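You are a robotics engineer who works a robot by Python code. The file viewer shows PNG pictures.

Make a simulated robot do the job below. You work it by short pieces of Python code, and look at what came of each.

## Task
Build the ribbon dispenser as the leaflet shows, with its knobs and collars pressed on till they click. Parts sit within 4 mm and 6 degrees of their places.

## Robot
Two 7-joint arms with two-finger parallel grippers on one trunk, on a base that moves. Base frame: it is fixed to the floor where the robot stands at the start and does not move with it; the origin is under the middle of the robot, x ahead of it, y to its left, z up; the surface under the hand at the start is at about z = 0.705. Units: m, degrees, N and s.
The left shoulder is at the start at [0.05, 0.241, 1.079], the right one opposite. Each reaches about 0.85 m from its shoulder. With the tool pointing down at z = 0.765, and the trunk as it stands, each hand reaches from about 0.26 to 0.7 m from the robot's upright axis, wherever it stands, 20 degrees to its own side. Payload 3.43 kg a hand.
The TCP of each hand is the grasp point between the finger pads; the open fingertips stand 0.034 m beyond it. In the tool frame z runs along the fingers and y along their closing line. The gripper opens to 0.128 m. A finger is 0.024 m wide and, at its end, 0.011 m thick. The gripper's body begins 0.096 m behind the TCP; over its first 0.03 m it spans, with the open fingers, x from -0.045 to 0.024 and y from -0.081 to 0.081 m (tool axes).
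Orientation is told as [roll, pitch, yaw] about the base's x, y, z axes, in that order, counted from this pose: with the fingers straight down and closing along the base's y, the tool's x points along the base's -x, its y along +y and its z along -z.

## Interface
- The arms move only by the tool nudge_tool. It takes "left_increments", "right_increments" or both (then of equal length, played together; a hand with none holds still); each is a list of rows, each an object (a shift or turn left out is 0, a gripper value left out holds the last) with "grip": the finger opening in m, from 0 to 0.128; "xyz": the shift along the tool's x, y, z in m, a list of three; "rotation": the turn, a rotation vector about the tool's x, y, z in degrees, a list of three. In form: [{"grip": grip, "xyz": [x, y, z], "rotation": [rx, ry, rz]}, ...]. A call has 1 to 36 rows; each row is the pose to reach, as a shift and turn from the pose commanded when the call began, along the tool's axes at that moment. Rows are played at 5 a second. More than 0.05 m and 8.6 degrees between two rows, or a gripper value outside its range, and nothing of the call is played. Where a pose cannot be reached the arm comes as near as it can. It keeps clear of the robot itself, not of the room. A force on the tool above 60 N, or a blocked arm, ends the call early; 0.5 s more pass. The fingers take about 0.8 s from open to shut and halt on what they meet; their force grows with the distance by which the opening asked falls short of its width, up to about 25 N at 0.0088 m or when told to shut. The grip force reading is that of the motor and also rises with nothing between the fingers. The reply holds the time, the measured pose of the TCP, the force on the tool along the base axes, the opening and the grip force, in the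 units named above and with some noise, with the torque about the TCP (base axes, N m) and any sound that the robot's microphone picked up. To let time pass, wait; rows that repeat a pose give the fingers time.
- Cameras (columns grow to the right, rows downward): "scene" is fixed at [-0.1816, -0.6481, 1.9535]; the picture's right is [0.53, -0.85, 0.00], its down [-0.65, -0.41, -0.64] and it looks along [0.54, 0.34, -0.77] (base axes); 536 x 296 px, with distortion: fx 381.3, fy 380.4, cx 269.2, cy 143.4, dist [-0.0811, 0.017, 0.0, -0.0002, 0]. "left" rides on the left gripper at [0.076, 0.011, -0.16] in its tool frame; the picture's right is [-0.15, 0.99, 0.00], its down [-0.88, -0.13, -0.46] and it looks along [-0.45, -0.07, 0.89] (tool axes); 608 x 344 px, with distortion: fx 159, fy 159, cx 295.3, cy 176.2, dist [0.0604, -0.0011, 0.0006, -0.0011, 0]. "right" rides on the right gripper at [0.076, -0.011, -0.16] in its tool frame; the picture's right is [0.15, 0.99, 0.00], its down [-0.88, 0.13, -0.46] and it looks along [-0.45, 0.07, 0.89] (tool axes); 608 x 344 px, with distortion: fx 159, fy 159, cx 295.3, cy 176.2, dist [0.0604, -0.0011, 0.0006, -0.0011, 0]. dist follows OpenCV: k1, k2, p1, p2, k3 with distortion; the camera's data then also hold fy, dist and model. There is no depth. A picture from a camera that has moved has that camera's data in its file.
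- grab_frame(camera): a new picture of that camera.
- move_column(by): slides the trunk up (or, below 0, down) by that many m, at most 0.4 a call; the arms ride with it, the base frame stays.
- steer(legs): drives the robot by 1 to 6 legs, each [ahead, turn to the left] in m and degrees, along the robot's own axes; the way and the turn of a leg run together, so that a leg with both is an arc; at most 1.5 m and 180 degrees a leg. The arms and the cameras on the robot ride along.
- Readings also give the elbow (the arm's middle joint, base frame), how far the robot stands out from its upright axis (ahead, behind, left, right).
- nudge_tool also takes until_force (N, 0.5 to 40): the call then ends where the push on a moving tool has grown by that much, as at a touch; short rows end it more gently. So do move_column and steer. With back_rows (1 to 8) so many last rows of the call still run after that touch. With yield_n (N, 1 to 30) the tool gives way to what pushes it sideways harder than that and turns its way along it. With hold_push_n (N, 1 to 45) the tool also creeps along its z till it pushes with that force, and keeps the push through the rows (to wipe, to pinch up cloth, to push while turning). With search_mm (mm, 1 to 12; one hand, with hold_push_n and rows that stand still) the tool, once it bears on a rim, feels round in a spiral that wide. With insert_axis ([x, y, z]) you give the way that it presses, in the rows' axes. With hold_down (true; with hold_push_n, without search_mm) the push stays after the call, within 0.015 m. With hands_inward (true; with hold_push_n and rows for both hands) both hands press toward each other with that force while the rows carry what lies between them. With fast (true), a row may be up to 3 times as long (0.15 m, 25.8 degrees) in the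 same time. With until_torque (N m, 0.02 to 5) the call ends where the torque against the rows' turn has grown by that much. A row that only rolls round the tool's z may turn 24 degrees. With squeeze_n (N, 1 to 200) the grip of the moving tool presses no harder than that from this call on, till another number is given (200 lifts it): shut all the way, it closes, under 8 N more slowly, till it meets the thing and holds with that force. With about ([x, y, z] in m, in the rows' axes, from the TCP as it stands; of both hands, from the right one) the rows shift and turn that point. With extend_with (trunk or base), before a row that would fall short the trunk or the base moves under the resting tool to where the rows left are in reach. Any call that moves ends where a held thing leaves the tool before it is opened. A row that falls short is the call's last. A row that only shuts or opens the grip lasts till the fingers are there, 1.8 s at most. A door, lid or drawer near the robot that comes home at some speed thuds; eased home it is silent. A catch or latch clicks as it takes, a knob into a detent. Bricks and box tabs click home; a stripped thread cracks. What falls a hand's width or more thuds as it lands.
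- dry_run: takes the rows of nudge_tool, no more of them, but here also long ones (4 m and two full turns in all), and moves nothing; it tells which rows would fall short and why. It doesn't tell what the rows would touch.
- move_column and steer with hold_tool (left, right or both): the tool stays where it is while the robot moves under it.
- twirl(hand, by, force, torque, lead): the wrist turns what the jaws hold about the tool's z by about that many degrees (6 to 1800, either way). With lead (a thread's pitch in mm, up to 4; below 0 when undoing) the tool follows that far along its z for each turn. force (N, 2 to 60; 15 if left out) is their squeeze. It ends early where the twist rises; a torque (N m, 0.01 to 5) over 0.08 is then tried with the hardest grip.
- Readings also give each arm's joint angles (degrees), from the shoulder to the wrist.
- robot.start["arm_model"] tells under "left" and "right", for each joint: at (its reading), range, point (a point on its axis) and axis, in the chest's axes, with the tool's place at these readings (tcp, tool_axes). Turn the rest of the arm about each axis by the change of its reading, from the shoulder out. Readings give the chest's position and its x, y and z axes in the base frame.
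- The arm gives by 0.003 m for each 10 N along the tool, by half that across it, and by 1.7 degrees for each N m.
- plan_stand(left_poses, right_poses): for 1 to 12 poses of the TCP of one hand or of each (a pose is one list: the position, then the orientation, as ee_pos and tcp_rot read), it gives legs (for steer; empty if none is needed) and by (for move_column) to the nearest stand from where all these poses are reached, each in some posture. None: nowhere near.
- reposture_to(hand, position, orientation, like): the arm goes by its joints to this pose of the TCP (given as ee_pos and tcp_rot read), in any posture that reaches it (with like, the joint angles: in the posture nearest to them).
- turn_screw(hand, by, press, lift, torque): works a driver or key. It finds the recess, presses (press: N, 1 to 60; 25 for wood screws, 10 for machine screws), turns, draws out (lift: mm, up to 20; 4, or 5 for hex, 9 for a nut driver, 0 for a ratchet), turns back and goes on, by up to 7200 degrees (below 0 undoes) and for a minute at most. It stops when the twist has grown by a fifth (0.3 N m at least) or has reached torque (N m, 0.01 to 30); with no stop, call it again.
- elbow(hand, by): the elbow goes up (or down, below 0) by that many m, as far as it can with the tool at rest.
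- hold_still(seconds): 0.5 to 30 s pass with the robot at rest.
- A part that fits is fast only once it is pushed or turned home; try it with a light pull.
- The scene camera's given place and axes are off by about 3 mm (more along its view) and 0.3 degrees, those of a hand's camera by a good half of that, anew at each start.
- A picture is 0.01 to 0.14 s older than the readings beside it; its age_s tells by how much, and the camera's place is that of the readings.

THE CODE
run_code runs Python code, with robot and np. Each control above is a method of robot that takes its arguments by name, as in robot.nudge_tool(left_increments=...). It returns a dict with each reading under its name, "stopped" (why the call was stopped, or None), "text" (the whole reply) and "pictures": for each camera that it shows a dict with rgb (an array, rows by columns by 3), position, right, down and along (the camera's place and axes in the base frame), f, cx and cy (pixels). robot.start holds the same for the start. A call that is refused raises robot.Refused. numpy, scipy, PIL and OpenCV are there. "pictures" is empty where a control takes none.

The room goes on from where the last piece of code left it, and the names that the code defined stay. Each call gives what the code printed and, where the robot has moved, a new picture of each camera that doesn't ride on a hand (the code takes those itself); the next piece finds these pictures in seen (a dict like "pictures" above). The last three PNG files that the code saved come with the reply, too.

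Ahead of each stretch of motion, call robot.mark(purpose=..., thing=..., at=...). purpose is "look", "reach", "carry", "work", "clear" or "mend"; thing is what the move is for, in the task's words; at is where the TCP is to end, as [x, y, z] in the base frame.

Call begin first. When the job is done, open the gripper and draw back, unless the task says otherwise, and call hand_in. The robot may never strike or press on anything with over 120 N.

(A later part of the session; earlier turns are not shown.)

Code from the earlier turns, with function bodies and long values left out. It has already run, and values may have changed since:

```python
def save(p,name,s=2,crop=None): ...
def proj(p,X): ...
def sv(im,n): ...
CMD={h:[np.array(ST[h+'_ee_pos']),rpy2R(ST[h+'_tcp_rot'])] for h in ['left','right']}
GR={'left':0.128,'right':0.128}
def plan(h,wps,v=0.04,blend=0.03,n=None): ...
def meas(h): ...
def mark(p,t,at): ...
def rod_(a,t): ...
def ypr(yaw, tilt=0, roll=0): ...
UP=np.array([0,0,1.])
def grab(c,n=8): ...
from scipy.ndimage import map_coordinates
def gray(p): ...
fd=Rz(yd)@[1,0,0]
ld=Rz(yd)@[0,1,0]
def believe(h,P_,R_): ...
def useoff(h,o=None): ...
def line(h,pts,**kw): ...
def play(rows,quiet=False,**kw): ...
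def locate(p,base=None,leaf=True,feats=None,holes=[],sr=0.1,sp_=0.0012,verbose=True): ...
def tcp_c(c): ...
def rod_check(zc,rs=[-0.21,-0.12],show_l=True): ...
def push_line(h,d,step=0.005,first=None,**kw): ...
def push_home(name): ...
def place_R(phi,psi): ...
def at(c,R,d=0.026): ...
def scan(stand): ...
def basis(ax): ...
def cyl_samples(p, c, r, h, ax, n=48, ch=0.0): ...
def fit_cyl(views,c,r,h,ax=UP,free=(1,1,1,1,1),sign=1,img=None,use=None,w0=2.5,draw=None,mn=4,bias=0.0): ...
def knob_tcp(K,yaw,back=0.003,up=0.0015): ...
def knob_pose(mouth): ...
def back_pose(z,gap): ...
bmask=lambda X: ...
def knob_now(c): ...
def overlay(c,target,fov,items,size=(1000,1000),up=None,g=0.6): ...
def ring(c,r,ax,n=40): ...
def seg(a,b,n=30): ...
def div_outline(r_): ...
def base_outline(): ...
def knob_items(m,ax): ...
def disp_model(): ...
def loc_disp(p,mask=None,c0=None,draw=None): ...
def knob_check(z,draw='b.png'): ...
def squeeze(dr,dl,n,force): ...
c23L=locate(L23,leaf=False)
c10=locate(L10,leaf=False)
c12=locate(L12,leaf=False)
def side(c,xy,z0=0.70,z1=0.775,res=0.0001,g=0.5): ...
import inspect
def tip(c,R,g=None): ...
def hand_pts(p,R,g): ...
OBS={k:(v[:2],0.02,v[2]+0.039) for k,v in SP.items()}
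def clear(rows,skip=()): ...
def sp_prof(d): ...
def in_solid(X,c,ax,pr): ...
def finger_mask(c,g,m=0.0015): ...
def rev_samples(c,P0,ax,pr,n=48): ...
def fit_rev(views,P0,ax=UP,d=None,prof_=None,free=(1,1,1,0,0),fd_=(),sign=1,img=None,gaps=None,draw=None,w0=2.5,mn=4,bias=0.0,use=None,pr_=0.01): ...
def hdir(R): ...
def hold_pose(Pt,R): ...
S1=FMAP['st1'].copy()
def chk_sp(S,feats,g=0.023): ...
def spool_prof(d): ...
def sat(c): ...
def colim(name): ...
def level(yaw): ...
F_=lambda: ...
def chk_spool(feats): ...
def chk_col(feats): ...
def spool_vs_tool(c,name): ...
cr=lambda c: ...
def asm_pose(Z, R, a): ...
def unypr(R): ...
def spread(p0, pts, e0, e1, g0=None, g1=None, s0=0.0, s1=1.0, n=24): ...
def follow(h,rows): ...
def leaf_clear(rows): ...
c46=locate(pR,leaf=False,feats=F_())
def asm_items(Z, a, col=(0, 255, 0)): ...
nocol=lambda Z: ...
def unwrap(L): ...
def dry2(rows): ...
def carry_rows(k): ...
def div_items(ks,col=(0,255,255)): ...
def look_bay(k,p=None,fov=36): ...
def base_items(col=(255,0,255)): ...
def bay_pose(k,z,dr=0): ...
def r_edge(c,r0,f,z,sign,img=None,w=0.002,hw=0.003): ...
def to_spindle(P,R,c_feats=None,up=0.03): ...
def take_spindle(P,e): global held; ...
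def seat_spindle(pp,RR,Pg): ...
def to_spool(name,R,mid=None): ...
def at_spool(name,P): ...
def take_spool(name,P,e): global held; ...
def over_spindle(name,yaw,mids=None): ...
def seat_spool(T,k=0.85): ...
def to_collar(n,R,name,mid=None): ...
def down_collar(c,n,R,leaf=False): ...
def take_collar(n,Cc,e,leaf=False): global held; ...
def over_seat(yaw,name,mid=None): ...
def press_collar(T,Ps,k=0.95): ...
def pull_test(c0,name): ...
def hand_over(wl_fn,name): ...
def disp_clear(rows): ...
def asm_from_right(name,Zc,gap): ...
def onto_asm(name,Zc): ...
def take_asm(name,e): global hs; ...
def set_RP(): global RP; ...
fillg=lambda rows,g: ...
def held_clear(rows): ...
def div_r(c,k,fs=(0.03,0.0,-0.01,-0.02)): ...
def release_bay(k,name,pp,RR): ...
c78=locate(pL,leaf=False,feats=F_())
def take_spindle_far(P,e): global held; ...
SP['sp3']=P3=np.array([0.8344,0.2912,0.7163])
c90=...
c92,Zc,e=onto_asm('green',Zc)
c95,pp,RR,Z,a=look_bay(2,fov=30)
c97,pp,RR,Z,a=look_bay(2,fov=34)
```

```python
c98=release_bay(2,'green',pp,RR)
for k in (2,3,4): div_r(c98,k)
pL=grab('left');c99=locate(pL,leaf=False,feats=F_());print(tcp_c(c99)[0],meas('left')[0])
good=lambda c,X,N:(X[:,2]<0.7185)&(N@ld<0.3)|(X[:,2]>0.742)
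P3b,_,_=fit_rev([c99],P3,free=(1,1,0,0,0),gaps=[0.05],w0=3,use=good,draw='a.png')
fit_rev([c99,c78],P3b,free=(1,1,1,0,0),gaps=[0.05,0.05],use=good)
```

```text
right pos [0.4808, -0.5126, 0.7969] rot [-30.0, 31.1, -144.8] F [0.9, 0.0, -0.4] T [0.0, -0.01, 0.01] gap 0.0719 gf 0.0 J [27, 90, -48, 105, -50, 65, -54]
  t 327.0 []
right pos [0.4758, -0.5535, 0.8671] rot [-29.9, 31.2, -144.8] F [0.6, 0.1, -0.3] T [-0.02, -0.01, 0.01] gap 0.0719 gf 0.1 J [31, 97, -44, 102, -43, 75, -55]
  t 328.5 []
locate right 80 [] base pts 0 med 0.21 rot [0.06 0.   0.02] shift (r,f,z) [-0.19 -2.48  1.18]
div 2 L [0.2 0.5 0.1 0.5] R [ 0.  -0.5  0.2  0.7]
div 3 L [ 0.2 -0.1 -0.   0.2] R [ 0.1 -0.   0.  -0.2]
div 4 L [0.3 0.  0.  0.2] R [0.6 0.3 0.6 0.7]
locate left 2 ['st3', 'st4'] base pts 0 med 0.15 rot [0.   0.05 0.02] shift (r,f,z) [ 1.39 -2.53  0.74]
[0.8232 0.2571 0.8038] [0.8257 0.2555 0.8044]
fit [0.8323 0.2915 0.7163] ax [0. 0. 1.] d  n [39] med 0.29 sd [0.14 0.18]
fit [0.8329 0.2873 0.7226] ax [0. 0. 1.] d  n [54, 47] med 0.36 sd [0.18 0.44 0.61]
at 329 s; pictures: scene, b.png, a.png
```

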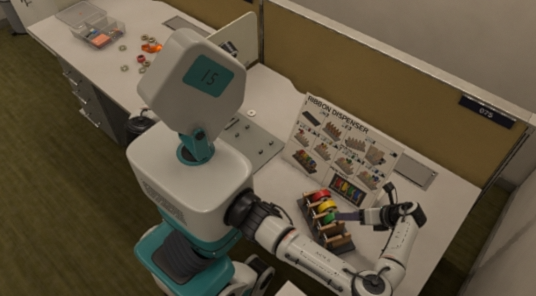

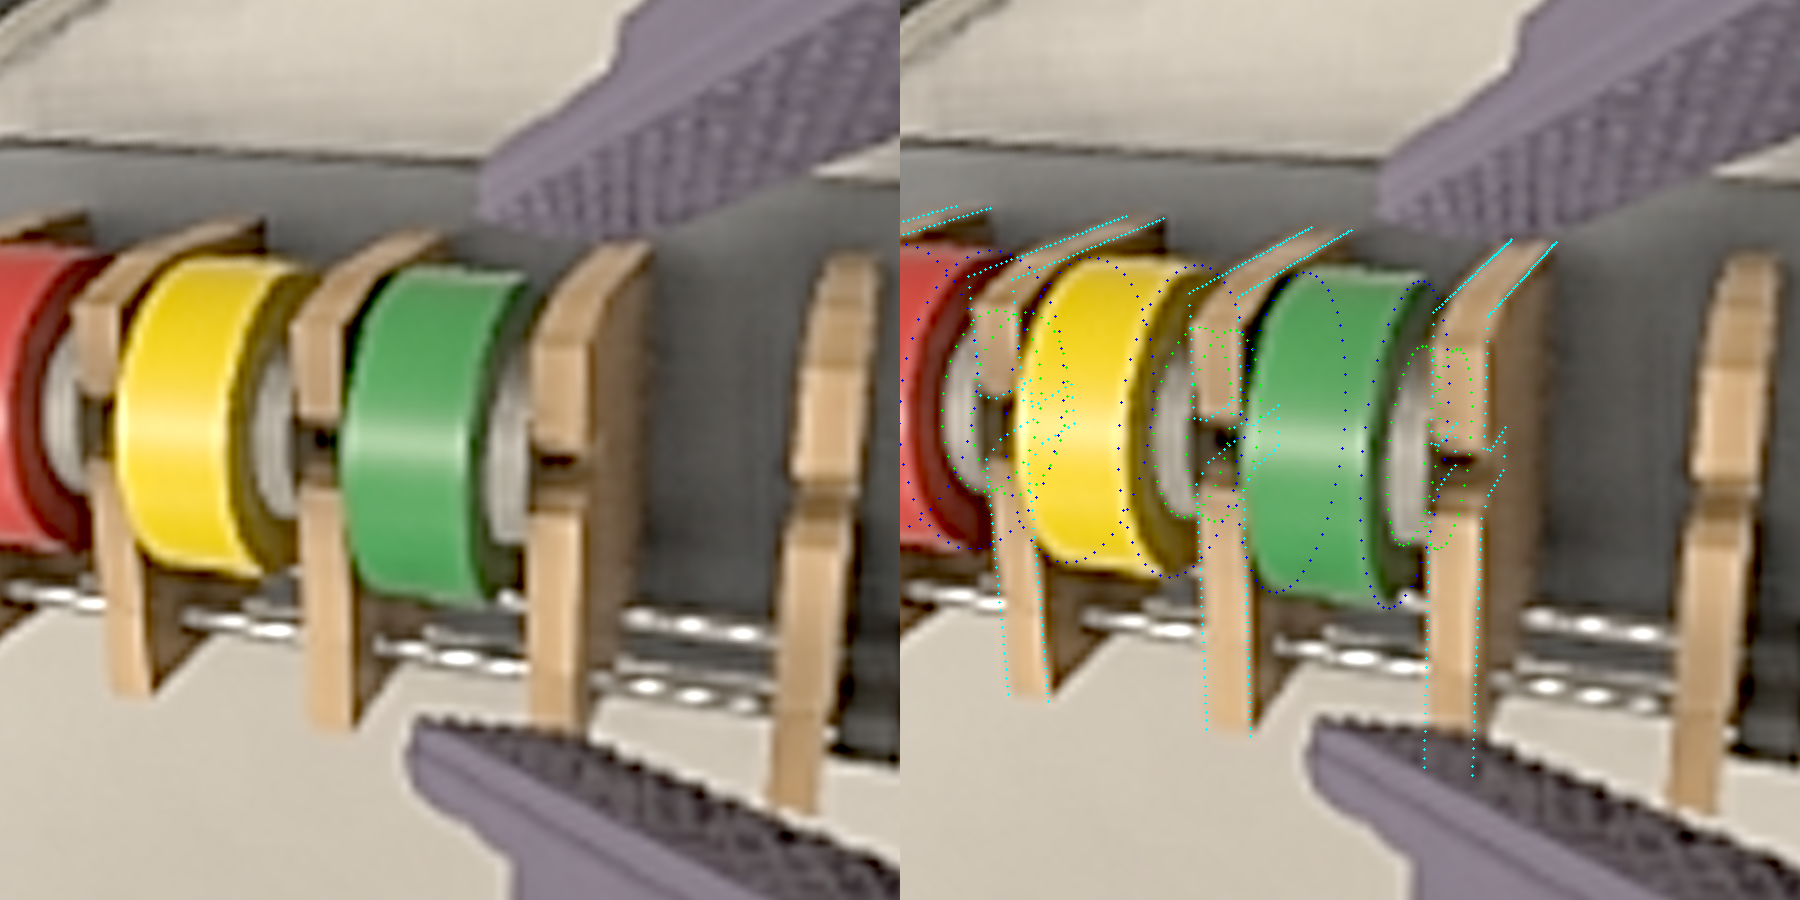

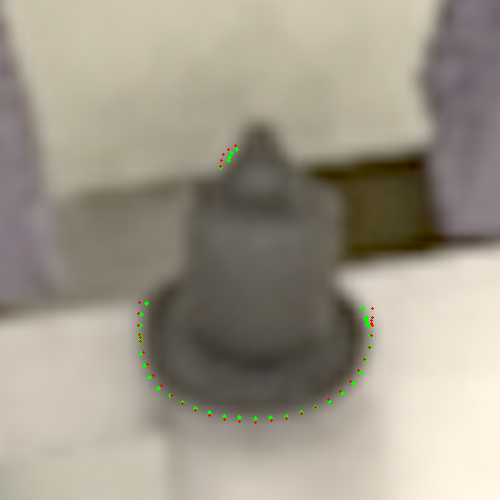

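```python
def bright_bg(c,X,N):
    # keep outline points whose outside is bright
    uv=proj(c,X);m=proj(c,X.mean(0));d=uv-m;d/=np.linalg.norm(d,axis=1)[:,None];q=uv+d*2.0;g=gray(c);v=map_coordinates(g,[q[:,1],q[:,0]],order=1);return v>0.55*np.percentile(v,80)
for vs in ([c99],[c78],[c99,c78],[c90],[c92]):
    fit_rev(vs,P3b,free=(1,1,0,1,1),w0=3,use=bright_bg,draw='a.png' if len(vs)==2 else None)
ims=[overlay(c,P3+UP*0.015,2*np.degrees(0.045/np.linalg.norm(P3-c['position'])),[(seg(P3b-UP*0.012,P3b+UP*0.05,20),(0,255,0))],(600,600),up=UP,g=0.45) for c in (c99,c78,c90)];sv(np.hstack(ims),'b.png')
```

```text
fit [0.8312 0.2891 0.7163] ax [0.155 0.228 0.961] d  n [74] med 0.19 sd [0.15 0.27 0.22 0.7 ]
fit [0.8329 0.2888 0.7163] ax [0.161 0.241 0.957] d  n [78] med 0.2 sd [0.1  0.15 0.17 0.39]
fit [0.8323 0.2889 0.7163] ax [0.153 0.228 0.962] d  n [77, 75] med 0.38 sd [0.1  0.15 0.17 0.38]
fit [0.8352 0.2908 0.7163] ax [0.058 0.056 0.997] d  n [60] med 0.11 sd [0.75 0.97 0.39 0.68]
fit [0.8325 0.2891 0.7163] ax [0.118 0.117 0.986] d  n [74] med 0.36 sd [1.42 1.63 0.5  0.72]
at 329 s; pictures: a.png, b.png
```

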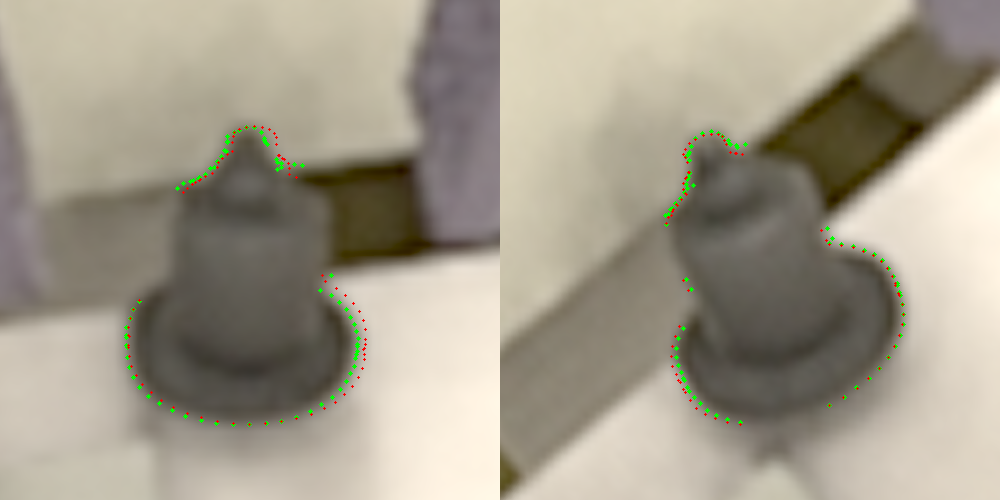

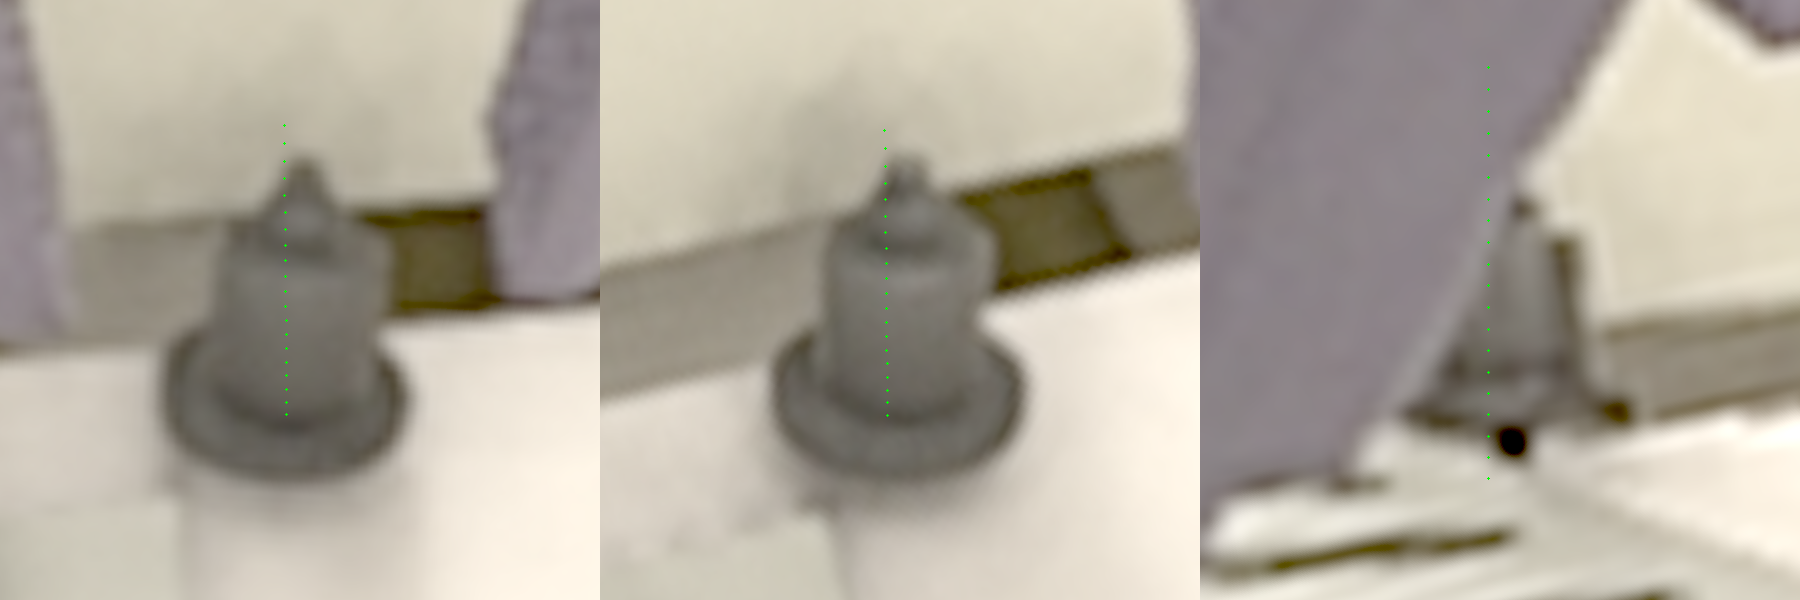

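```python
ax3=np.array([0.157,0.235,0.959]);P3=np.array([0.8315,0.289,0.7170])
for vs in ([c99],[c78]):
    Pq,aq,_=fit_rev(vs,P3,ax3,free=(1,1,0,1,1),w0=2,use=bright_bg,draw='a.png' if vs[0] is c99 else 'b.png',bias=0.15);print(np.degrees(np.arccos(aq[2])),aq@fd,aq@ld)
    if vs[0] is c99: P3c,a3=Pq,aq
a3=(a3+aq)/2;a3/=np.linalg.norm(a3)
for c in (c10,c12,c23L,c46): print(proj(c,P3))
sv(np.hstack([overlay(c,P3+UP*0.015,2*np.degrees(0.05/np.linalg.norm(P3-c['position'])),[(seg(P3-a3*0.01,P3+a3*0.04,20),(0,255,0))],(500,500),up=UP,g=0.45) for c in (c10,c12,c23L,c46)]),'c.png')
def R_for(tilt): return rod_(ld,np.arctan2(a3@fd,a3[2]))@ypr(80.5,tilt)
R3=R_for(18);print(a3@R3)
fw=R3[:,2]-a3*(R3[:,2]@a3);fw/=np.linalg.norm(fw)
tg=tip(P3c+a3*0.009+fw*0.0035,R3,0.034)
believe('left',*tcp_c(c99))
w=[(tg[0]-R3[:,2]*0.028+UP*0.004,R3,0.044),tg];rows={'left':plan('left',w,0.018,0.01)};print(len(rows['left']),clear(rows['left'],skip=('sp3',)));dry2(rows)
def sp_clear(rows,P,a):
    m=9
    for p_,R,g in rows:
        X=np.array([[x,s*y,z] for s in(1,-1) for x in np.linspace(-0.011,0.011,7) for y in(g/2,g/2+0.011) for z in np.linspace(0.034,-0.02,19)])@R.T+p_;z=(X-P)@a;r_=np.linalg.norm(X-P-np.outer(z,a),axis=1)
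        m=min(m,np.hypot(np.maximum(r_-0.0198,0),np.maximum(z,0)).min(),np.hypot(np.maximum(r_-0.012,0),np.maximum(z-0.025,0)).min())
    return round(m*1000,1)
print(sp_clear(rows['left'],P3c,a3))
```

```text
fit [0.8318 0.2901 0.717 ] ax [0.116 0.125 0.985] d  n [72] med 0.23 sd [0.18 0.24 0.26 0.56]
9.822157554203429 0.09391464534214938 0.14241200955839228
fit [0.8327 0.2883 0.717 ] ax [0.166 0.239 0.957] d  n [78] med 0.29 sd [0.13 0.21 0.21 0.53]
16.906010082408876 0.12450594622646051 0.262801059535025
[357.0441 179.3406]
[330.0508 180.8466]
[456.7568 100.7179]
[229.3503 159.0105]
[-0.4957 -0.     -0.8685]
6 {'screen': 12, 'z': 18}
every row is in reach
3.5
at 329 s; pictures: scene, a.png, b.png, c.png
```

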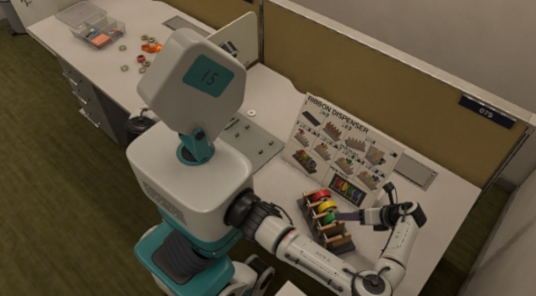

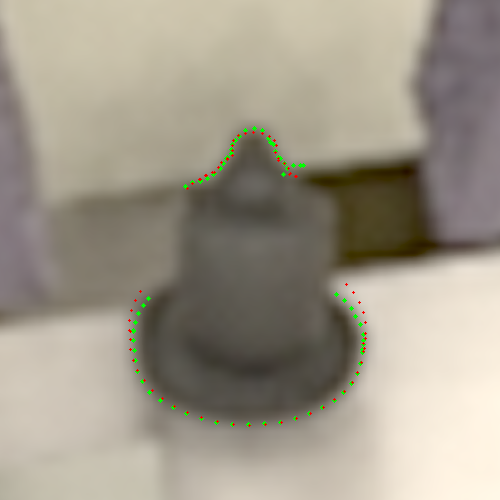

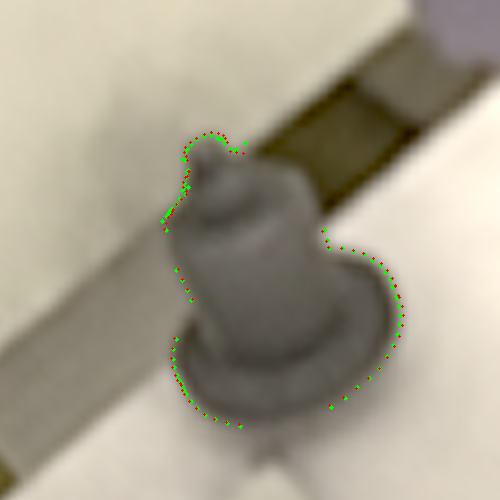

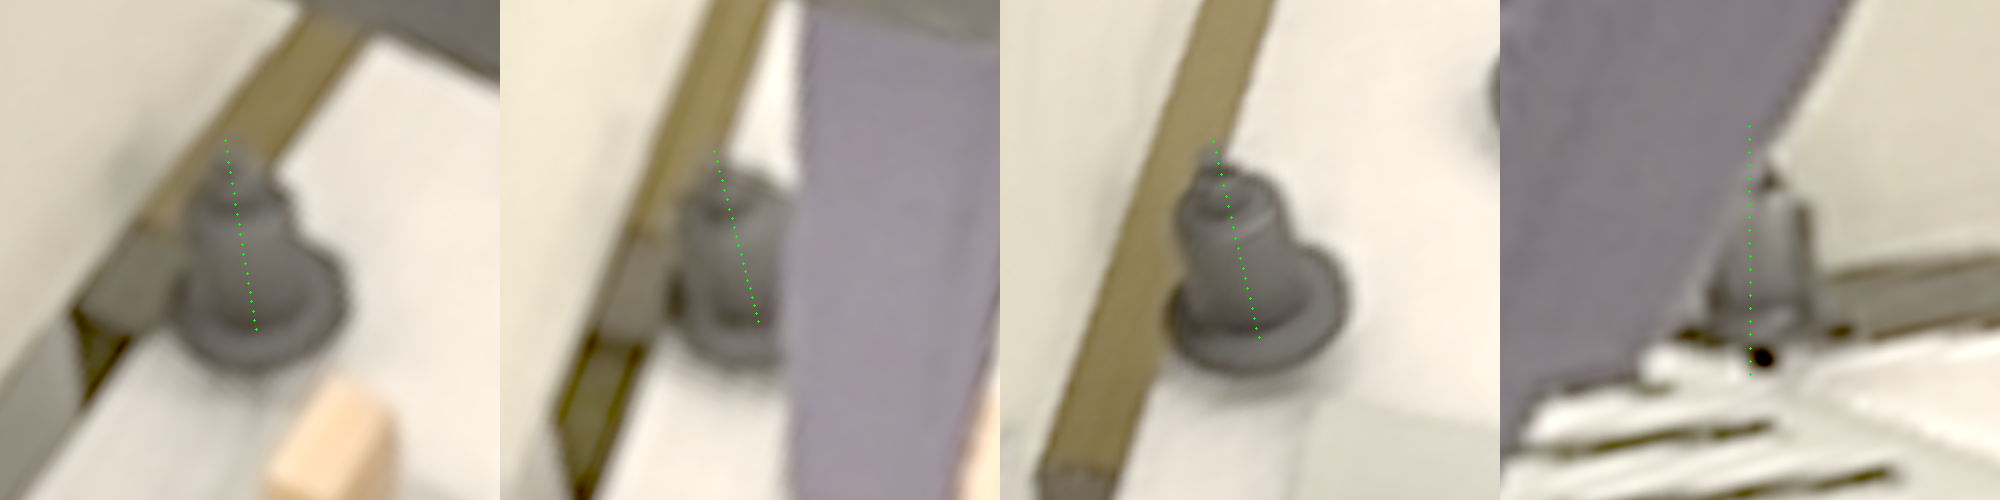

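```python
for vs in ([c23L],[c10],[c23L,c78],[c23L,c10,c78]):
    Pq,aq,_=fit_rev(vs,[0.8325,0.289,0.7165],ax3,free=(1,1,len(vs)>1,1,1),w0=2,use=bright_bg,draw='a.png' if len(vs)==3 else None,bias=-0.1);print(np.degrees(np.arccos(aq[2])).round(1),(aq@fd).round(3),(aq@ld).round(3))
for b in (0,-0.15,-0.3):
    Pq2,_,_=fit_rev([c99],[0.8315,0.289,0.7165],aq,free=(1,1,0,0,0),w0=2,use=bright_bg,draw='b.png',bias=b)
    fit_rev([c99],[0.8315,0.289,0.7165],aq,free=(1,1,0,1,1),w0=2,use=bright_bg,bias=b)
```

```text
fit [0.8325 0.2884 0.7165] ax [0.135 0.225 0.965] d  n [43] med 0.09 sd [0.18 0.14 0.42 0.45]
15.2 0.096 0.244
fit [0.8322 0.2881 0.7165] ax [0.124 0.221 0.968] d  n [46] med 0.1 sd [0.21 0.2  0.52 0.7 ]
14.6 0.086 0.238
fit [0.8327 0.2885 0.7165] ax [0.155 0.239 0.959] d  n [45, 76] med 0.11 sd [0.1  0.1  0.13 0.14 0.23]
16.5 0.114 0.261
fit [0.8327 0.2884 0.7164] ax [0.153 0.237 0.959] d  n [45, 43, 74] med 0.11 sd [0.09 0.09 0.12 0.13 0.22]
16.4 0.112 0.259
fit [0.8312 0.2888 0.7165] ax [0.153 0.237 0.959] d  n [76] med 0.21 sd [0.1  0.11]
fit [0.8312 0.2889 0.7165] ax [0.155 0.229 0.961] d  n [74] med 0.2 sd [0.15 0.27 0.21 0.65]
fit [0.8312 0.2887 0.7165] ax [0.153 0.237 0.959] d  n [76] med 0.16 sd [0.09 0.1 ]
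fit [0.8312 0.2886 0.7165] ax [0.153 0.247 0.957] d  n [78] med 0.15 sd [0.11 0.19 0.17 0.45]
fit [0.8312 0.2887 0.7165] ax [0.153 0.237 0.959] d  n [76] med 0.2 sd [0.09 0.11]
fit [0.8312 0.2886 0.7165] ax [0.149 0.248 0.957] d  n [78] med 0.12 sd [0.09 0.16 0.15 0.4 ]
at 329 s; pictures: a.png, b.png
```

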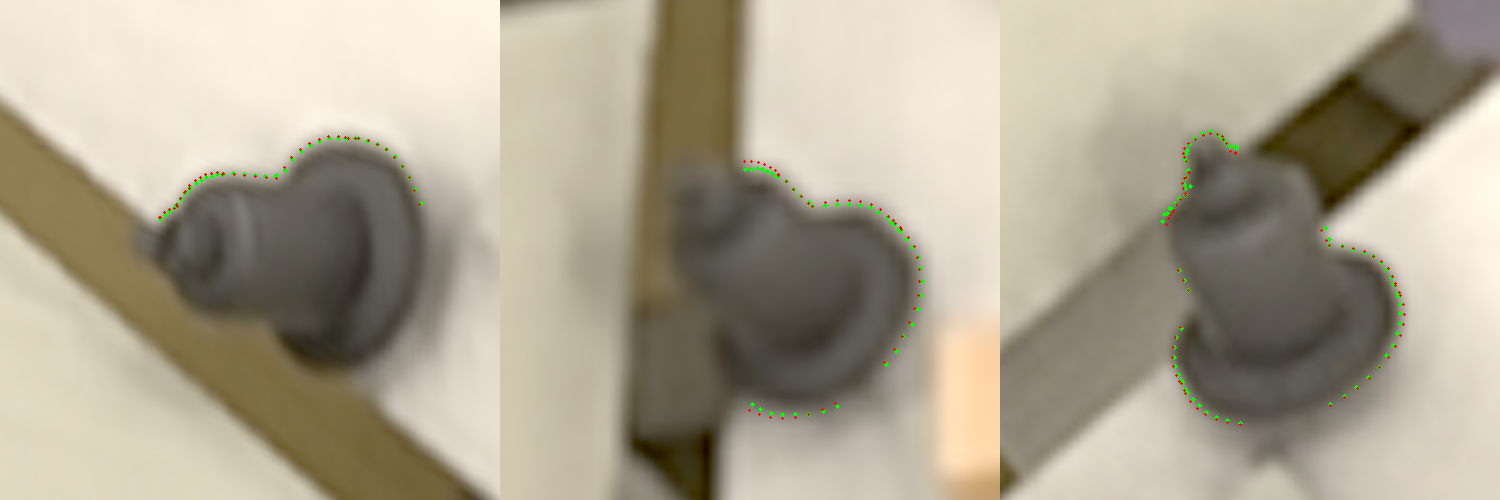

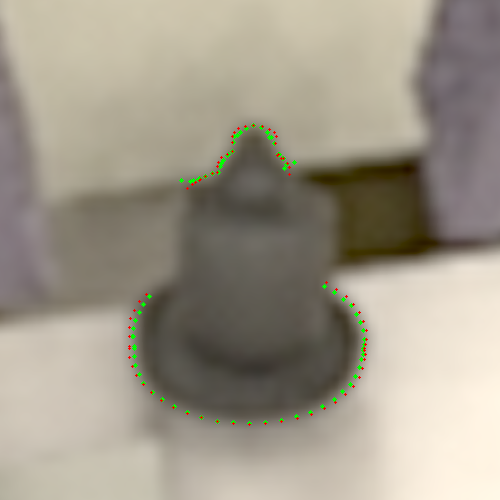

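```python
a3=np.array([0.152,0.24,0.959]);a3/=np.linalg.norm(a3);P3c=np.array([0.8312,0.2887,0.7165])
R3=R_for(18);fw=R3[:,2]-a3*(R3[:,2]@a3);fw/=np.linalg.norm(fw)
tg=tip(P3c+a3*0.010+fw*0.003,R3,0.038)
w=[(tg[0]-R3[:,2]*0.028+UP*0.004,R3,0.046),tg];rows={'left':plan('left',w,0.018,0.01)};print(a3@R3,clear(rows['left'],skip=('sp3',)),sp_clear(rows['left'],P3c,a3))
if dry2(rows):
    mark('reach','spindle',tg[0]);r=play(rows,until_force=4)
    p=grab('left');c100=locate(p,leaf=False,feats=F_());pp,RR=tcp_c(c100)
    Pb_,_,_=fit_rev([c100],P3c,a3,free=(1,1,0,0,0),w0=2.5,use=bright_bg,gaps=[0.04],draw='a.png',bias=-0.15)
    e=(Pb_+a3*0.016-pp)@RR;print('in tool',(e*1000).round(1),'want',((P3c+a3*0.016-tg[0])@R3*1000).round(1),a3@RR,pp)
    save(p['rgb'][::-1,::-1].copy(),'l.png',2.5)
```

```text
[-0.5472 -0.     -0.837 ] {'screen': 13, 'z': 18} 4.0
every row is in reach
left pos [0.8394, 0.2811, 0.7564] rot [7.1, -18.0, 78.2] F [0.4, -0.4, -0.4] T [0.01, -0.02, 0.03] gap 0.0381 gf 0.2 J [78, 23, -72, 12, 55, -84, 77]
  t 331.5 []
locate left 0 [] base pts 0 med 0.0 rot [0. 0. 0.] shift (r,f,z) [0. 0. 0.]
fit [0.8342 0.2879 0.7165] ax [0.152 0.24  0.959] d  n [72] med 0.15 sd [0.07 0.09]
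in tool [-1.8  0.5 26.8] want [-0.8  0.  27.3] [-0.5476  0.0009 -0.8367] [0.8383 0.2813 0.7566]
at 332 s; pictures: scene, a.png, l.png
```

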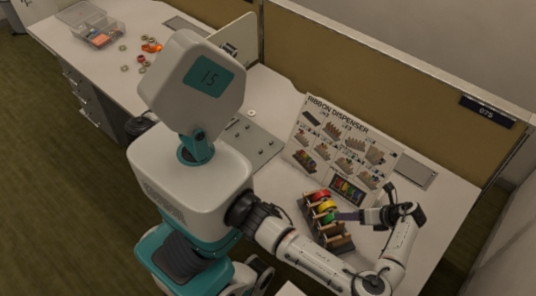

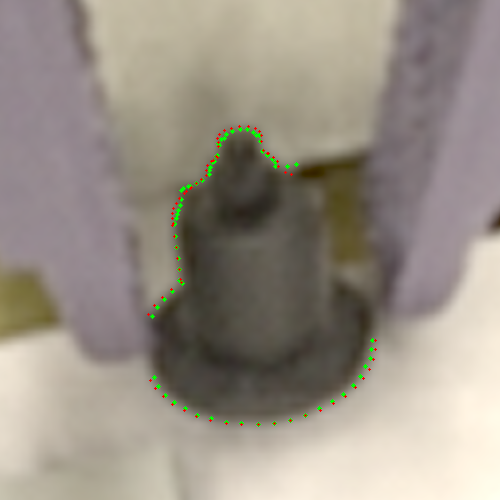

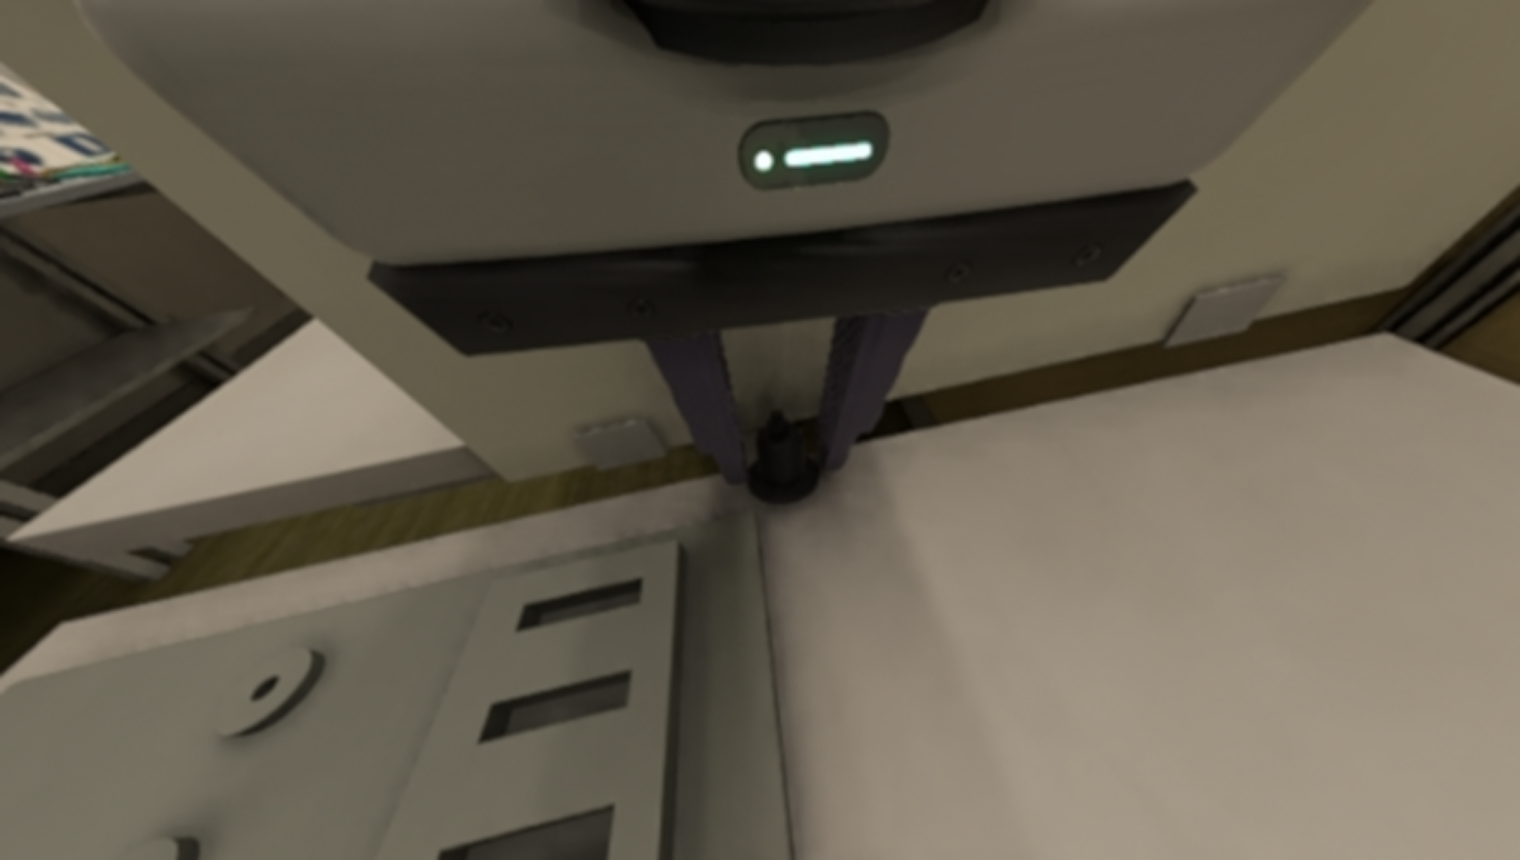

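```python
believe('left',pp,RR);z0=meas('left')[0][2]
q=pp+RR[:,1]*(e[1]+0.00045)
r=play({'left':[(q,RR,GR['left']),(q,RR,0.0)]})
p=grab('left');c101=locate(p,leaf=False,feats=F_());pp,RR=tcp_c(c101);print(z0,meas('left')[0][2],pp[2])
zt=(z0+meas('left')[0][2])/2*0.7+0.3*pp[2];c101['position']=c101['position']+UP*(zt-pp[2]);pp,RR=tcp_c(c101)
Pg,ag,_=fit_rev([c101],Pb_,a3,free=(1,1,0,1,1),w0=2.5,use=bright_bg,gaps=[0.024],bias=-0.15)
Pg0,_,_=fit_rev([c101],Pb_,a3,free=(1,1,0,0,0),w0=2.5,use=bright_bg,gaps=[0.024],draw='a.png',bias=-0.15)
a=a3@RR;a[1]=0;a/=np.linalg.norm(a);held=dict(p=(Pg0-pp)@RR,a=a);print(held,ag@RR);believe('left',pp,RR)
OBS.pop('sp3');useoff('left');pp,RR=CMD['left']
for yaw in (-60,-75,-90):
    Rl=level(yaw);t1=hold_pose(S1+UP*(0.0097+0.009),Rl)
    w=[(pp-RR[:,2]*0.035-fd*0.008,RR),([0.79,0.205,0.815],ypr(65,24)),([0.71,0.155,0.81],level(10)),([0.63,0.135,0.80],level(yaw+20)),(t1[0]+UP*0.018,Rl),t1]
    rows={'left':plan('left',w,0.045,0.025)};print(yaw,len(rows['left']),clear(fillg(rows['left'],0.024)),follow('left',rows['left'])[:,3],min((x[0]+x[1]@held['p'])[2] for x in rows['left'][1:-2]))
    if dry2(rows): break
```

```text
left pos [0.8365, 0.2797, 0.757] rot [6.9, -18.0, 78.1] F [0.2, 0.5, 1.4] T [0.03, -0.03, -0.03] gap 0.0235 gf 24.9 J [77, 24, -72, 16, 55, -85, 79]
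  t 332.2 []
locate left 0 [] base pts 0 med 0.0 rot [0. 0. 0.] shift (r,f,z) [0. 0. 0.]
0.7564 0.757 0.7565065681215983
fit [0.8352 0.2886 0.7165] ax [0.131 0.147 0.98 ] d  n [41] med 0.15 sd [0.16 0.22 0.28 0.66]
fit [0.8347 0.2875 0.7165] ax [0.152 0.24  0.959] d  n [41] med 0.16 sd [0.11 0.1 ]
{'p': array([ 0.0071, -0.0002,  0.0402]), 'a': array([-0.5479,  0.    , -0.8366])} [-0.4642  0.0099 -0.8857]
-60 21 {'blue': 49, 'screen': 21, 'z': 41} [ 25  53  71  83  91  97 103 109 114 118 121 124 125 127 127 127 126 127 128 128 127] 0.7585562253810968
every row is in reach
at 332 s; pictures: scene, a.png
```

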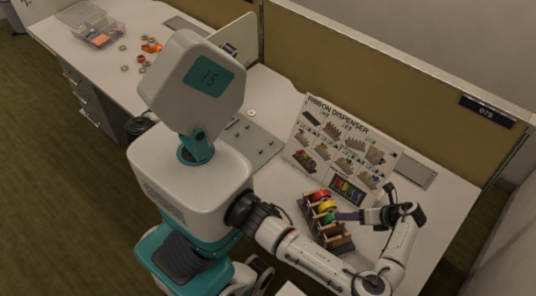

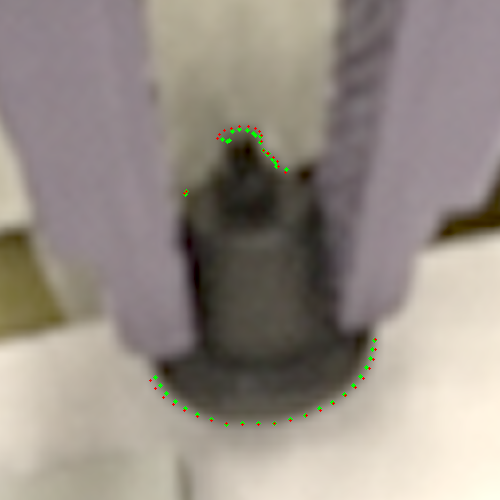

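```python
mark('carry','spindle',t1[0]-UP*0.014);r=play(rows)
c102,pp,RR,Pg=chk_sp(S1,F_())
x=fit_rev([c102],Pg,ax=RR@held['a'],free=(1,1,1,1,1),gaps=[0.023],draw='b.png');print(((x[0]-pp)@RR*1000).round(1),x[1]@RR)
x=fit_rev([c102],Pg,ax=RR@held['a'],free=(1,1,1,0,0),gaps=[0.023]);print(((x[0]-pp)@RR*1000).round(1))
sv(overlay(c102,S1+UP*0.015,24,[(ring(S1,0.0037,UP,20),(0,255,0)),(ring(S1,0.014,UP,30),(0,255,0)),(ring(Pg-RR@held['a']*0.0097,0.0032,UP,16),(255,0,0))],(800,800),up=UP),'c.png')
```

```text
left pos [0.5667, 0.1303, 0.7764] rot [-0.1, -33.5, -60.1] F [0.8, 1.1, 0.8] T [-0.01, -0.01, -0.01] gap 0.0235 gf 24.8 J [50, 98, -78, 128, 96, -35, -32]
  t 336.9 []
locate left 4 ['st2', 'st3', 'col3', 'blue'] base pts 0 med 0.71 rot [-0.05  0.01 -0.04] shift (r,f,z) [ 1.75 -0.16  1.55]
fit [0.5738 0.1158 0.7401] ax [-0.002  0.007  1.   ] d  n [57] med 0.3 sd [0.13 0.16]
spindle in tool [ 7.5 -0.2 39.9] off [-0.0041  0.0005  0.0198]
fit [0.5751 0.1127 0.7384] ax [-0.024  0.06   0.998] d  n [55] med 0.1 sd [0.21 0.4  0.4  0.43 0.45]
[ 5.7 -0.6 43.2] [-0.4994  0.0075 -0.8664]
fit [0.5753 0.1126 0.7376] ax [-0.002  0.007  1.   ] d  n [57] med 0.11 sd [0.21 0.42 0.32]
[ 6.  -0.5 44. ]
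at 337 s; pictures: scene, a.png, b.png, c.png
```

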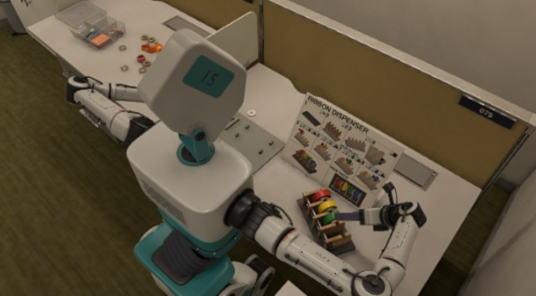

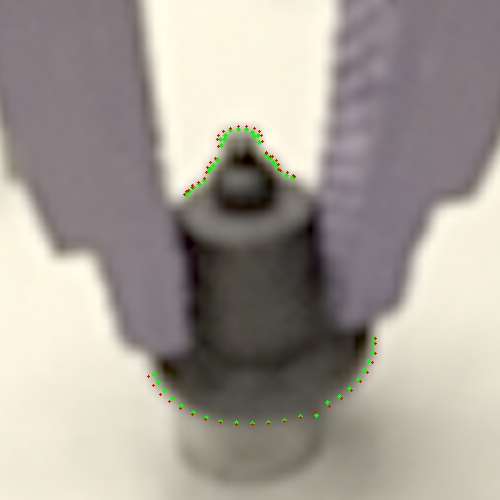

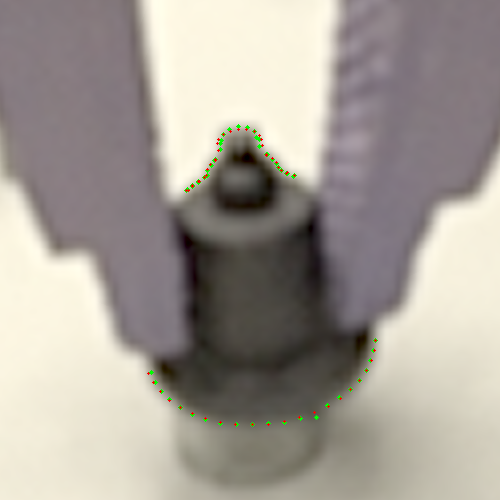

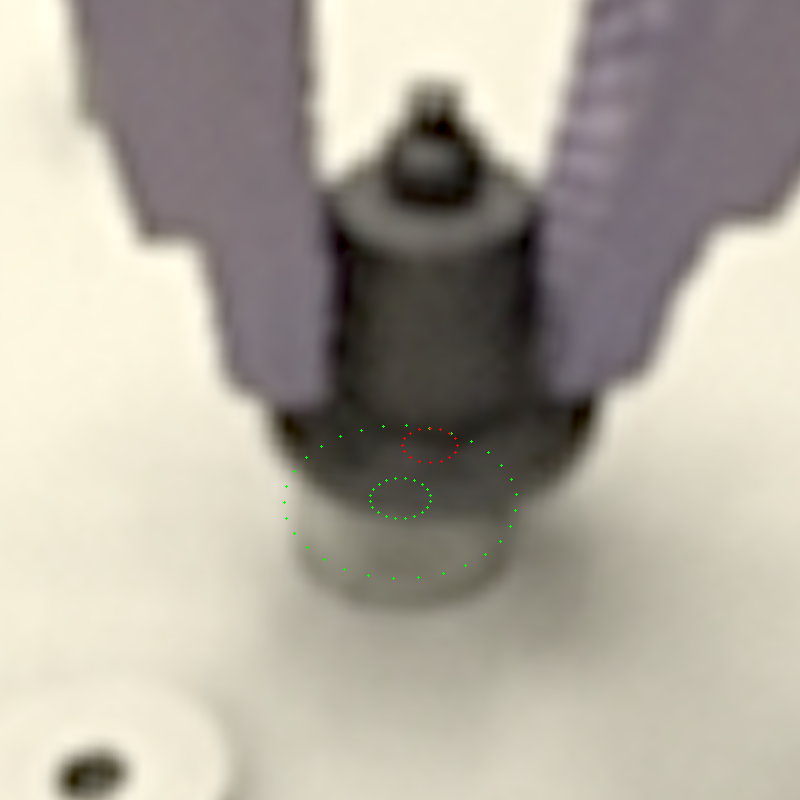

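```python
u=Pg-c102['position'];u/=(u@RR[:,2]);Pg=Pg+u*0.0014;print((Pg-pp)@RR,Pg-S1)
c103,pp,RR,Pg=seat_spindle(pp,RR,Pg)
```

```text
[ 0.007  -0.0003  0.0413] [-0.0036 -0.0006  0.0189]
left pos [0.5712, 0.1296, 0.7669] rot [-0.1, -33.4, -60.2] F [-0.1, 0.8, 0.2] T [-0.01, 0.06, 0.03] gap 0.0235 gf 25.3 J [50, 96, -78, 126, 94, -35, -32]
  t 338.3 ["stopped in row 4 (left hand): the force on the tool changed by as much as was asked; the commanded pose now lies on the row's line, as far along as the tool got"]
locate left 4 ['st2', 'st3', 'col3', 'blue'] base pts 0 med 0.65 rot [-0.05  0.03 -0.03] shift (r,f,z) [ 0.74 -0.61  1.57]
fit [0.5783 0.1142 0.7304] ax [0.002 0.006 1.   ] d  n [57] med 0.21 sd [0.11 0.14]
spindle in tool [ 7.1 -0.3 41.3] off [ 0.0004 -0.0011  0.0101]
at 338 s; pictures: scene, a.png
```

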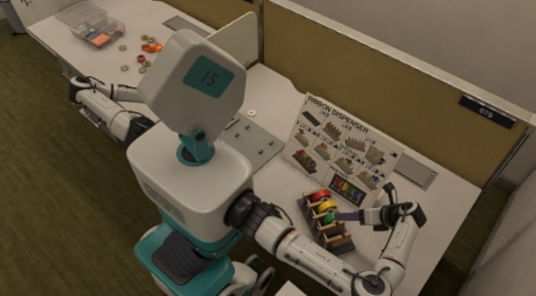

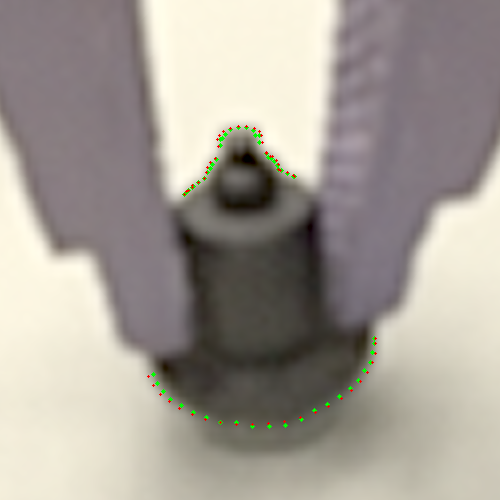

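```python
believe('left',pp,RR);held['p']=(Pg-pp)@RR
d=np.array([-0.0005,0.0013,0])
r=line('left',[pp+d+UP*z for z in (0.001,-0.002,-0.0045,-0.007,-0.009)],until_force=3)
c104,pp,RR,Pg=chk_sp(S1,F_())
```

```text
left pos [0.5716, 0.1299, 0.7625] rot [-0.2, -33.5, -60.1] F [-0.5, -0.1, 0.2] T [0.06, -0.02, -0.06] gap 0.0235 gf 25.1 J [49, 96, -78, 126, 94, -34, -33]
  t 339.8 ["stopped in row 5 (left hand): the force on the tool changed by as much as was asked; the commanded pose now lies on the row's line, as far along as the tool got"]
locate left 4 ['st2', 'st3', 'col3', 'blue'] base pts 0 med 0.72 rot [-0.01  0.   -0.05] shift (r,f,z) [ 0.24 -2.13  0.64]
fit [0.5777 0.1161 0.7254] ax [-0.001  0.005  1.   ] d  n [57] med 0.2 sd [0.1  0.13]
spindle in tool [ 7.1 -0.3 41.3] off [-0.0002  0.0008  0.0051]
at 340 s; pictures: scene, a.png
```

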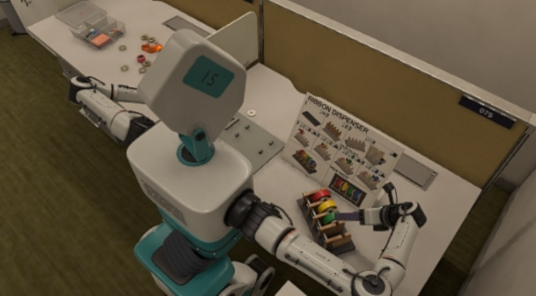

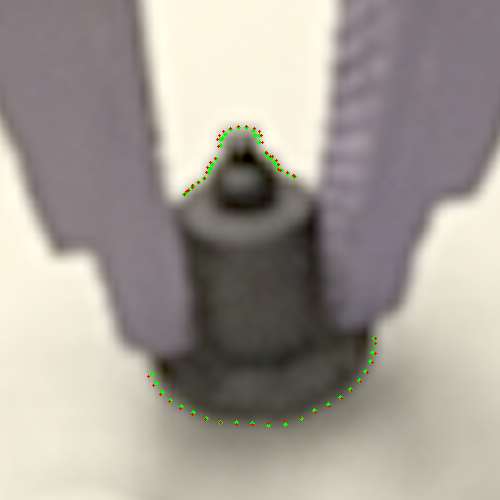

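```python
believe('left',pp,RR);SPN=np.array([0.5779,0.1155,0.7245]);OBS['stp']=(S1[:2],0.012,0.762)
Rb=ypr(-60,8)
rows,P=to_spool('blue',Rb);print(sp_clear(rows['left'][:5],SPN,UP),follow('left',rows['left'])[:,3])
if dry2(rows):
    mark('reach','blue spool',rows['left'][-1][0]);r=play(rows);c105,P,e=at_spool('blue',P)
```

```text
left pos [0.5716, 0.1299, 0.7625] rot [-0.2, -33.5, -60.1] F [-0.2, 0.1, 0.5] T [-0.02, -0.05, -0.04] gap 0.0403 gf 0.1 J [49, 96, -78, 126, 94, -34, -33]
  t 340.4 []
{'stp': 33, 'z': 19} {'blue': 10, 'z': 32} 9
5.2 [126 128 131 132 134 136 136 135 134]
every row is in reach
left pos [0.4996, 0.1906, 0.7582] rot [-0.1, -8.1, -60.1] F [1.3, 0.1, -0.2] T [-0.02, 0.0, -0.03] gap 0.086 gf 0.1 J [45, 100, -71, 135, 79, -60, -15]
  t 342.7 []
locate left 2 ['st3', 'st4'] base pts 0 med 0.17 rot [-0.01 -0.02 -0.02] shift (r,f,z) [ 1.75 -1.2   0.5 ]
(array([0.504 , 0.1879, 0.738 ]), np.float64(0.012092095388477558), np.float64(0.07314824329204198), np.float64(1.0)) spool in tool [-0.7  2.9 29.2]
at 343 s; pictures: scene, a.png
```

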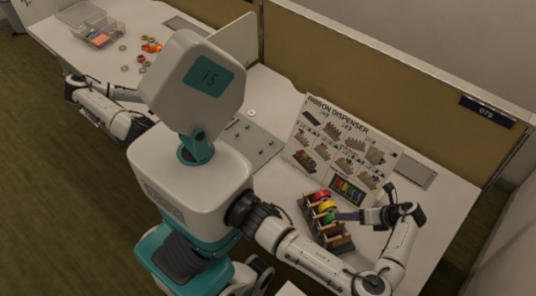

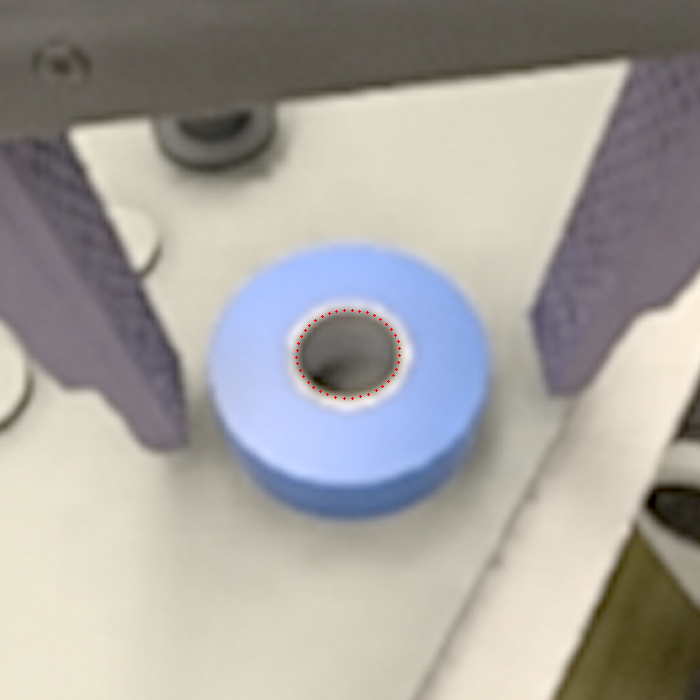

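```python
exec(inspect.getsource(take_spool).replace("q[2]=pp[2]","q[2]=pp[2]-np.clip(e[2]-0.0255,0,0.004)"),globals())
r=take_spool('blue',P,e)
out=over_spindle('blue',-60) if 0.06<r['left_finger_gap']<0.07 else None
if out: c106,T=out
```

```text
left pos [0.5038, 0.192, 0.754] rot [0.0, -8.1, -60.4] F [0.1, 0.5, -0.4] T [-0.01, 0.02, -0.01] gap 0.0641 gf 24.9 J [45, 99, -71, 134, 79, -59, -16]
  t 344.1 []
locate left 2 ['st3', 'st4'] base pts 0 med 0.22 rot [ 0.01 -0.02 -0.01] shift (r,f,z) [ 1.06 -1.3  -0.12]
(array([0.504 , 0.1878, 0.738 ]), np.float64(0.012142826840878147), np.float64(0.015964734637113953), np.float64(1.0)) [-0.1415 -0.0006 -0.9899]
{'p': array([-0.0019, -0.0004,  0.0169]), 'a': array([-0.1415,  0.    , -0.9899])}
every row is in reach
left pos [0.5739, 0.1198, 0.8161] rot [0.0, -8.0, -60.4] F [-0.2, 0.0, 0.5] T [-0.03, 0.03, -0.02] gap 0.0641 gf 24.7 J [58, 78, -62, 128, 83, -83, -5]
  t 345.7 []
locate left 4 ['st2', 'st3', 'col3', 'st4'] base pts 0 med 0.46 rot [-0.11 -0.02  0.06] shift (r,f,z) [ 1.08 -0.32  1.17]
(array([0.5738, 0.1146, 0.7998]), np.float64(0.012100711390964657), np.float64(0.0923778134439491), np.float64(1.0)) [-2.  -0.4 16.9] [ 0.0009 -0.0004  1.    ] off [-0.0041 -0.0009  0.0753]
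at 346 s; pictures: scene, b.png
```

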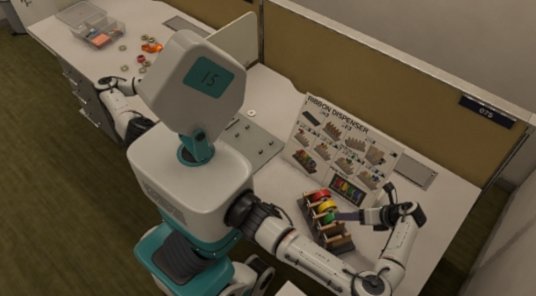

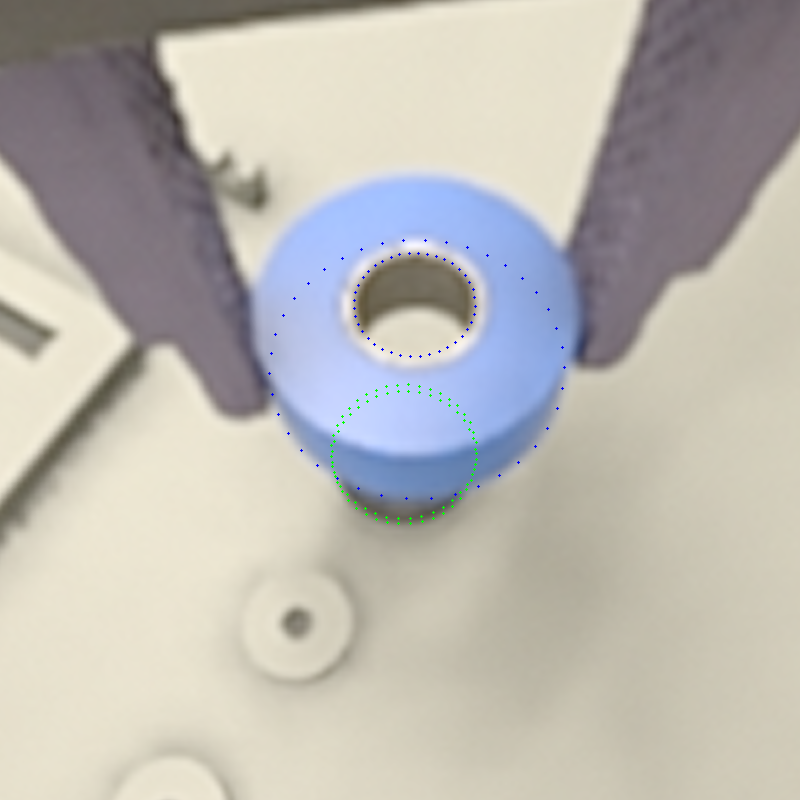

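```python
c107,pp,RR=seat_spool(T,0.95)
```

```text
left pos [0.5771, 0.1193, 0.7651] rot [0.0, -8.1, -60.4] F [-0.2, -1.0, 0.6] T [0.02, 0.0, 0.01] gap 0.0641 gf 25.0 J [52, 76, -65, 125, 77, -77, -6]
  t 348.6 ["stopped in row 10 (left hand): the force on the tool changed by as much as was asked; the commanded pose now lies on the row's line, as far along as the tool got"]
locate left 2 ['st2', 'st3'] base pts 0 med 0.19 rot [-0.   -0.01 -0.02] shift (r,f,z) [ 0.89 -0.94  0.87]
top [0.5777 0.1161 0.7486] rel [-0.0002  0.0006  0.0241] [0. 0. 1.]
at 349 s; pictures: scene, b.png
```

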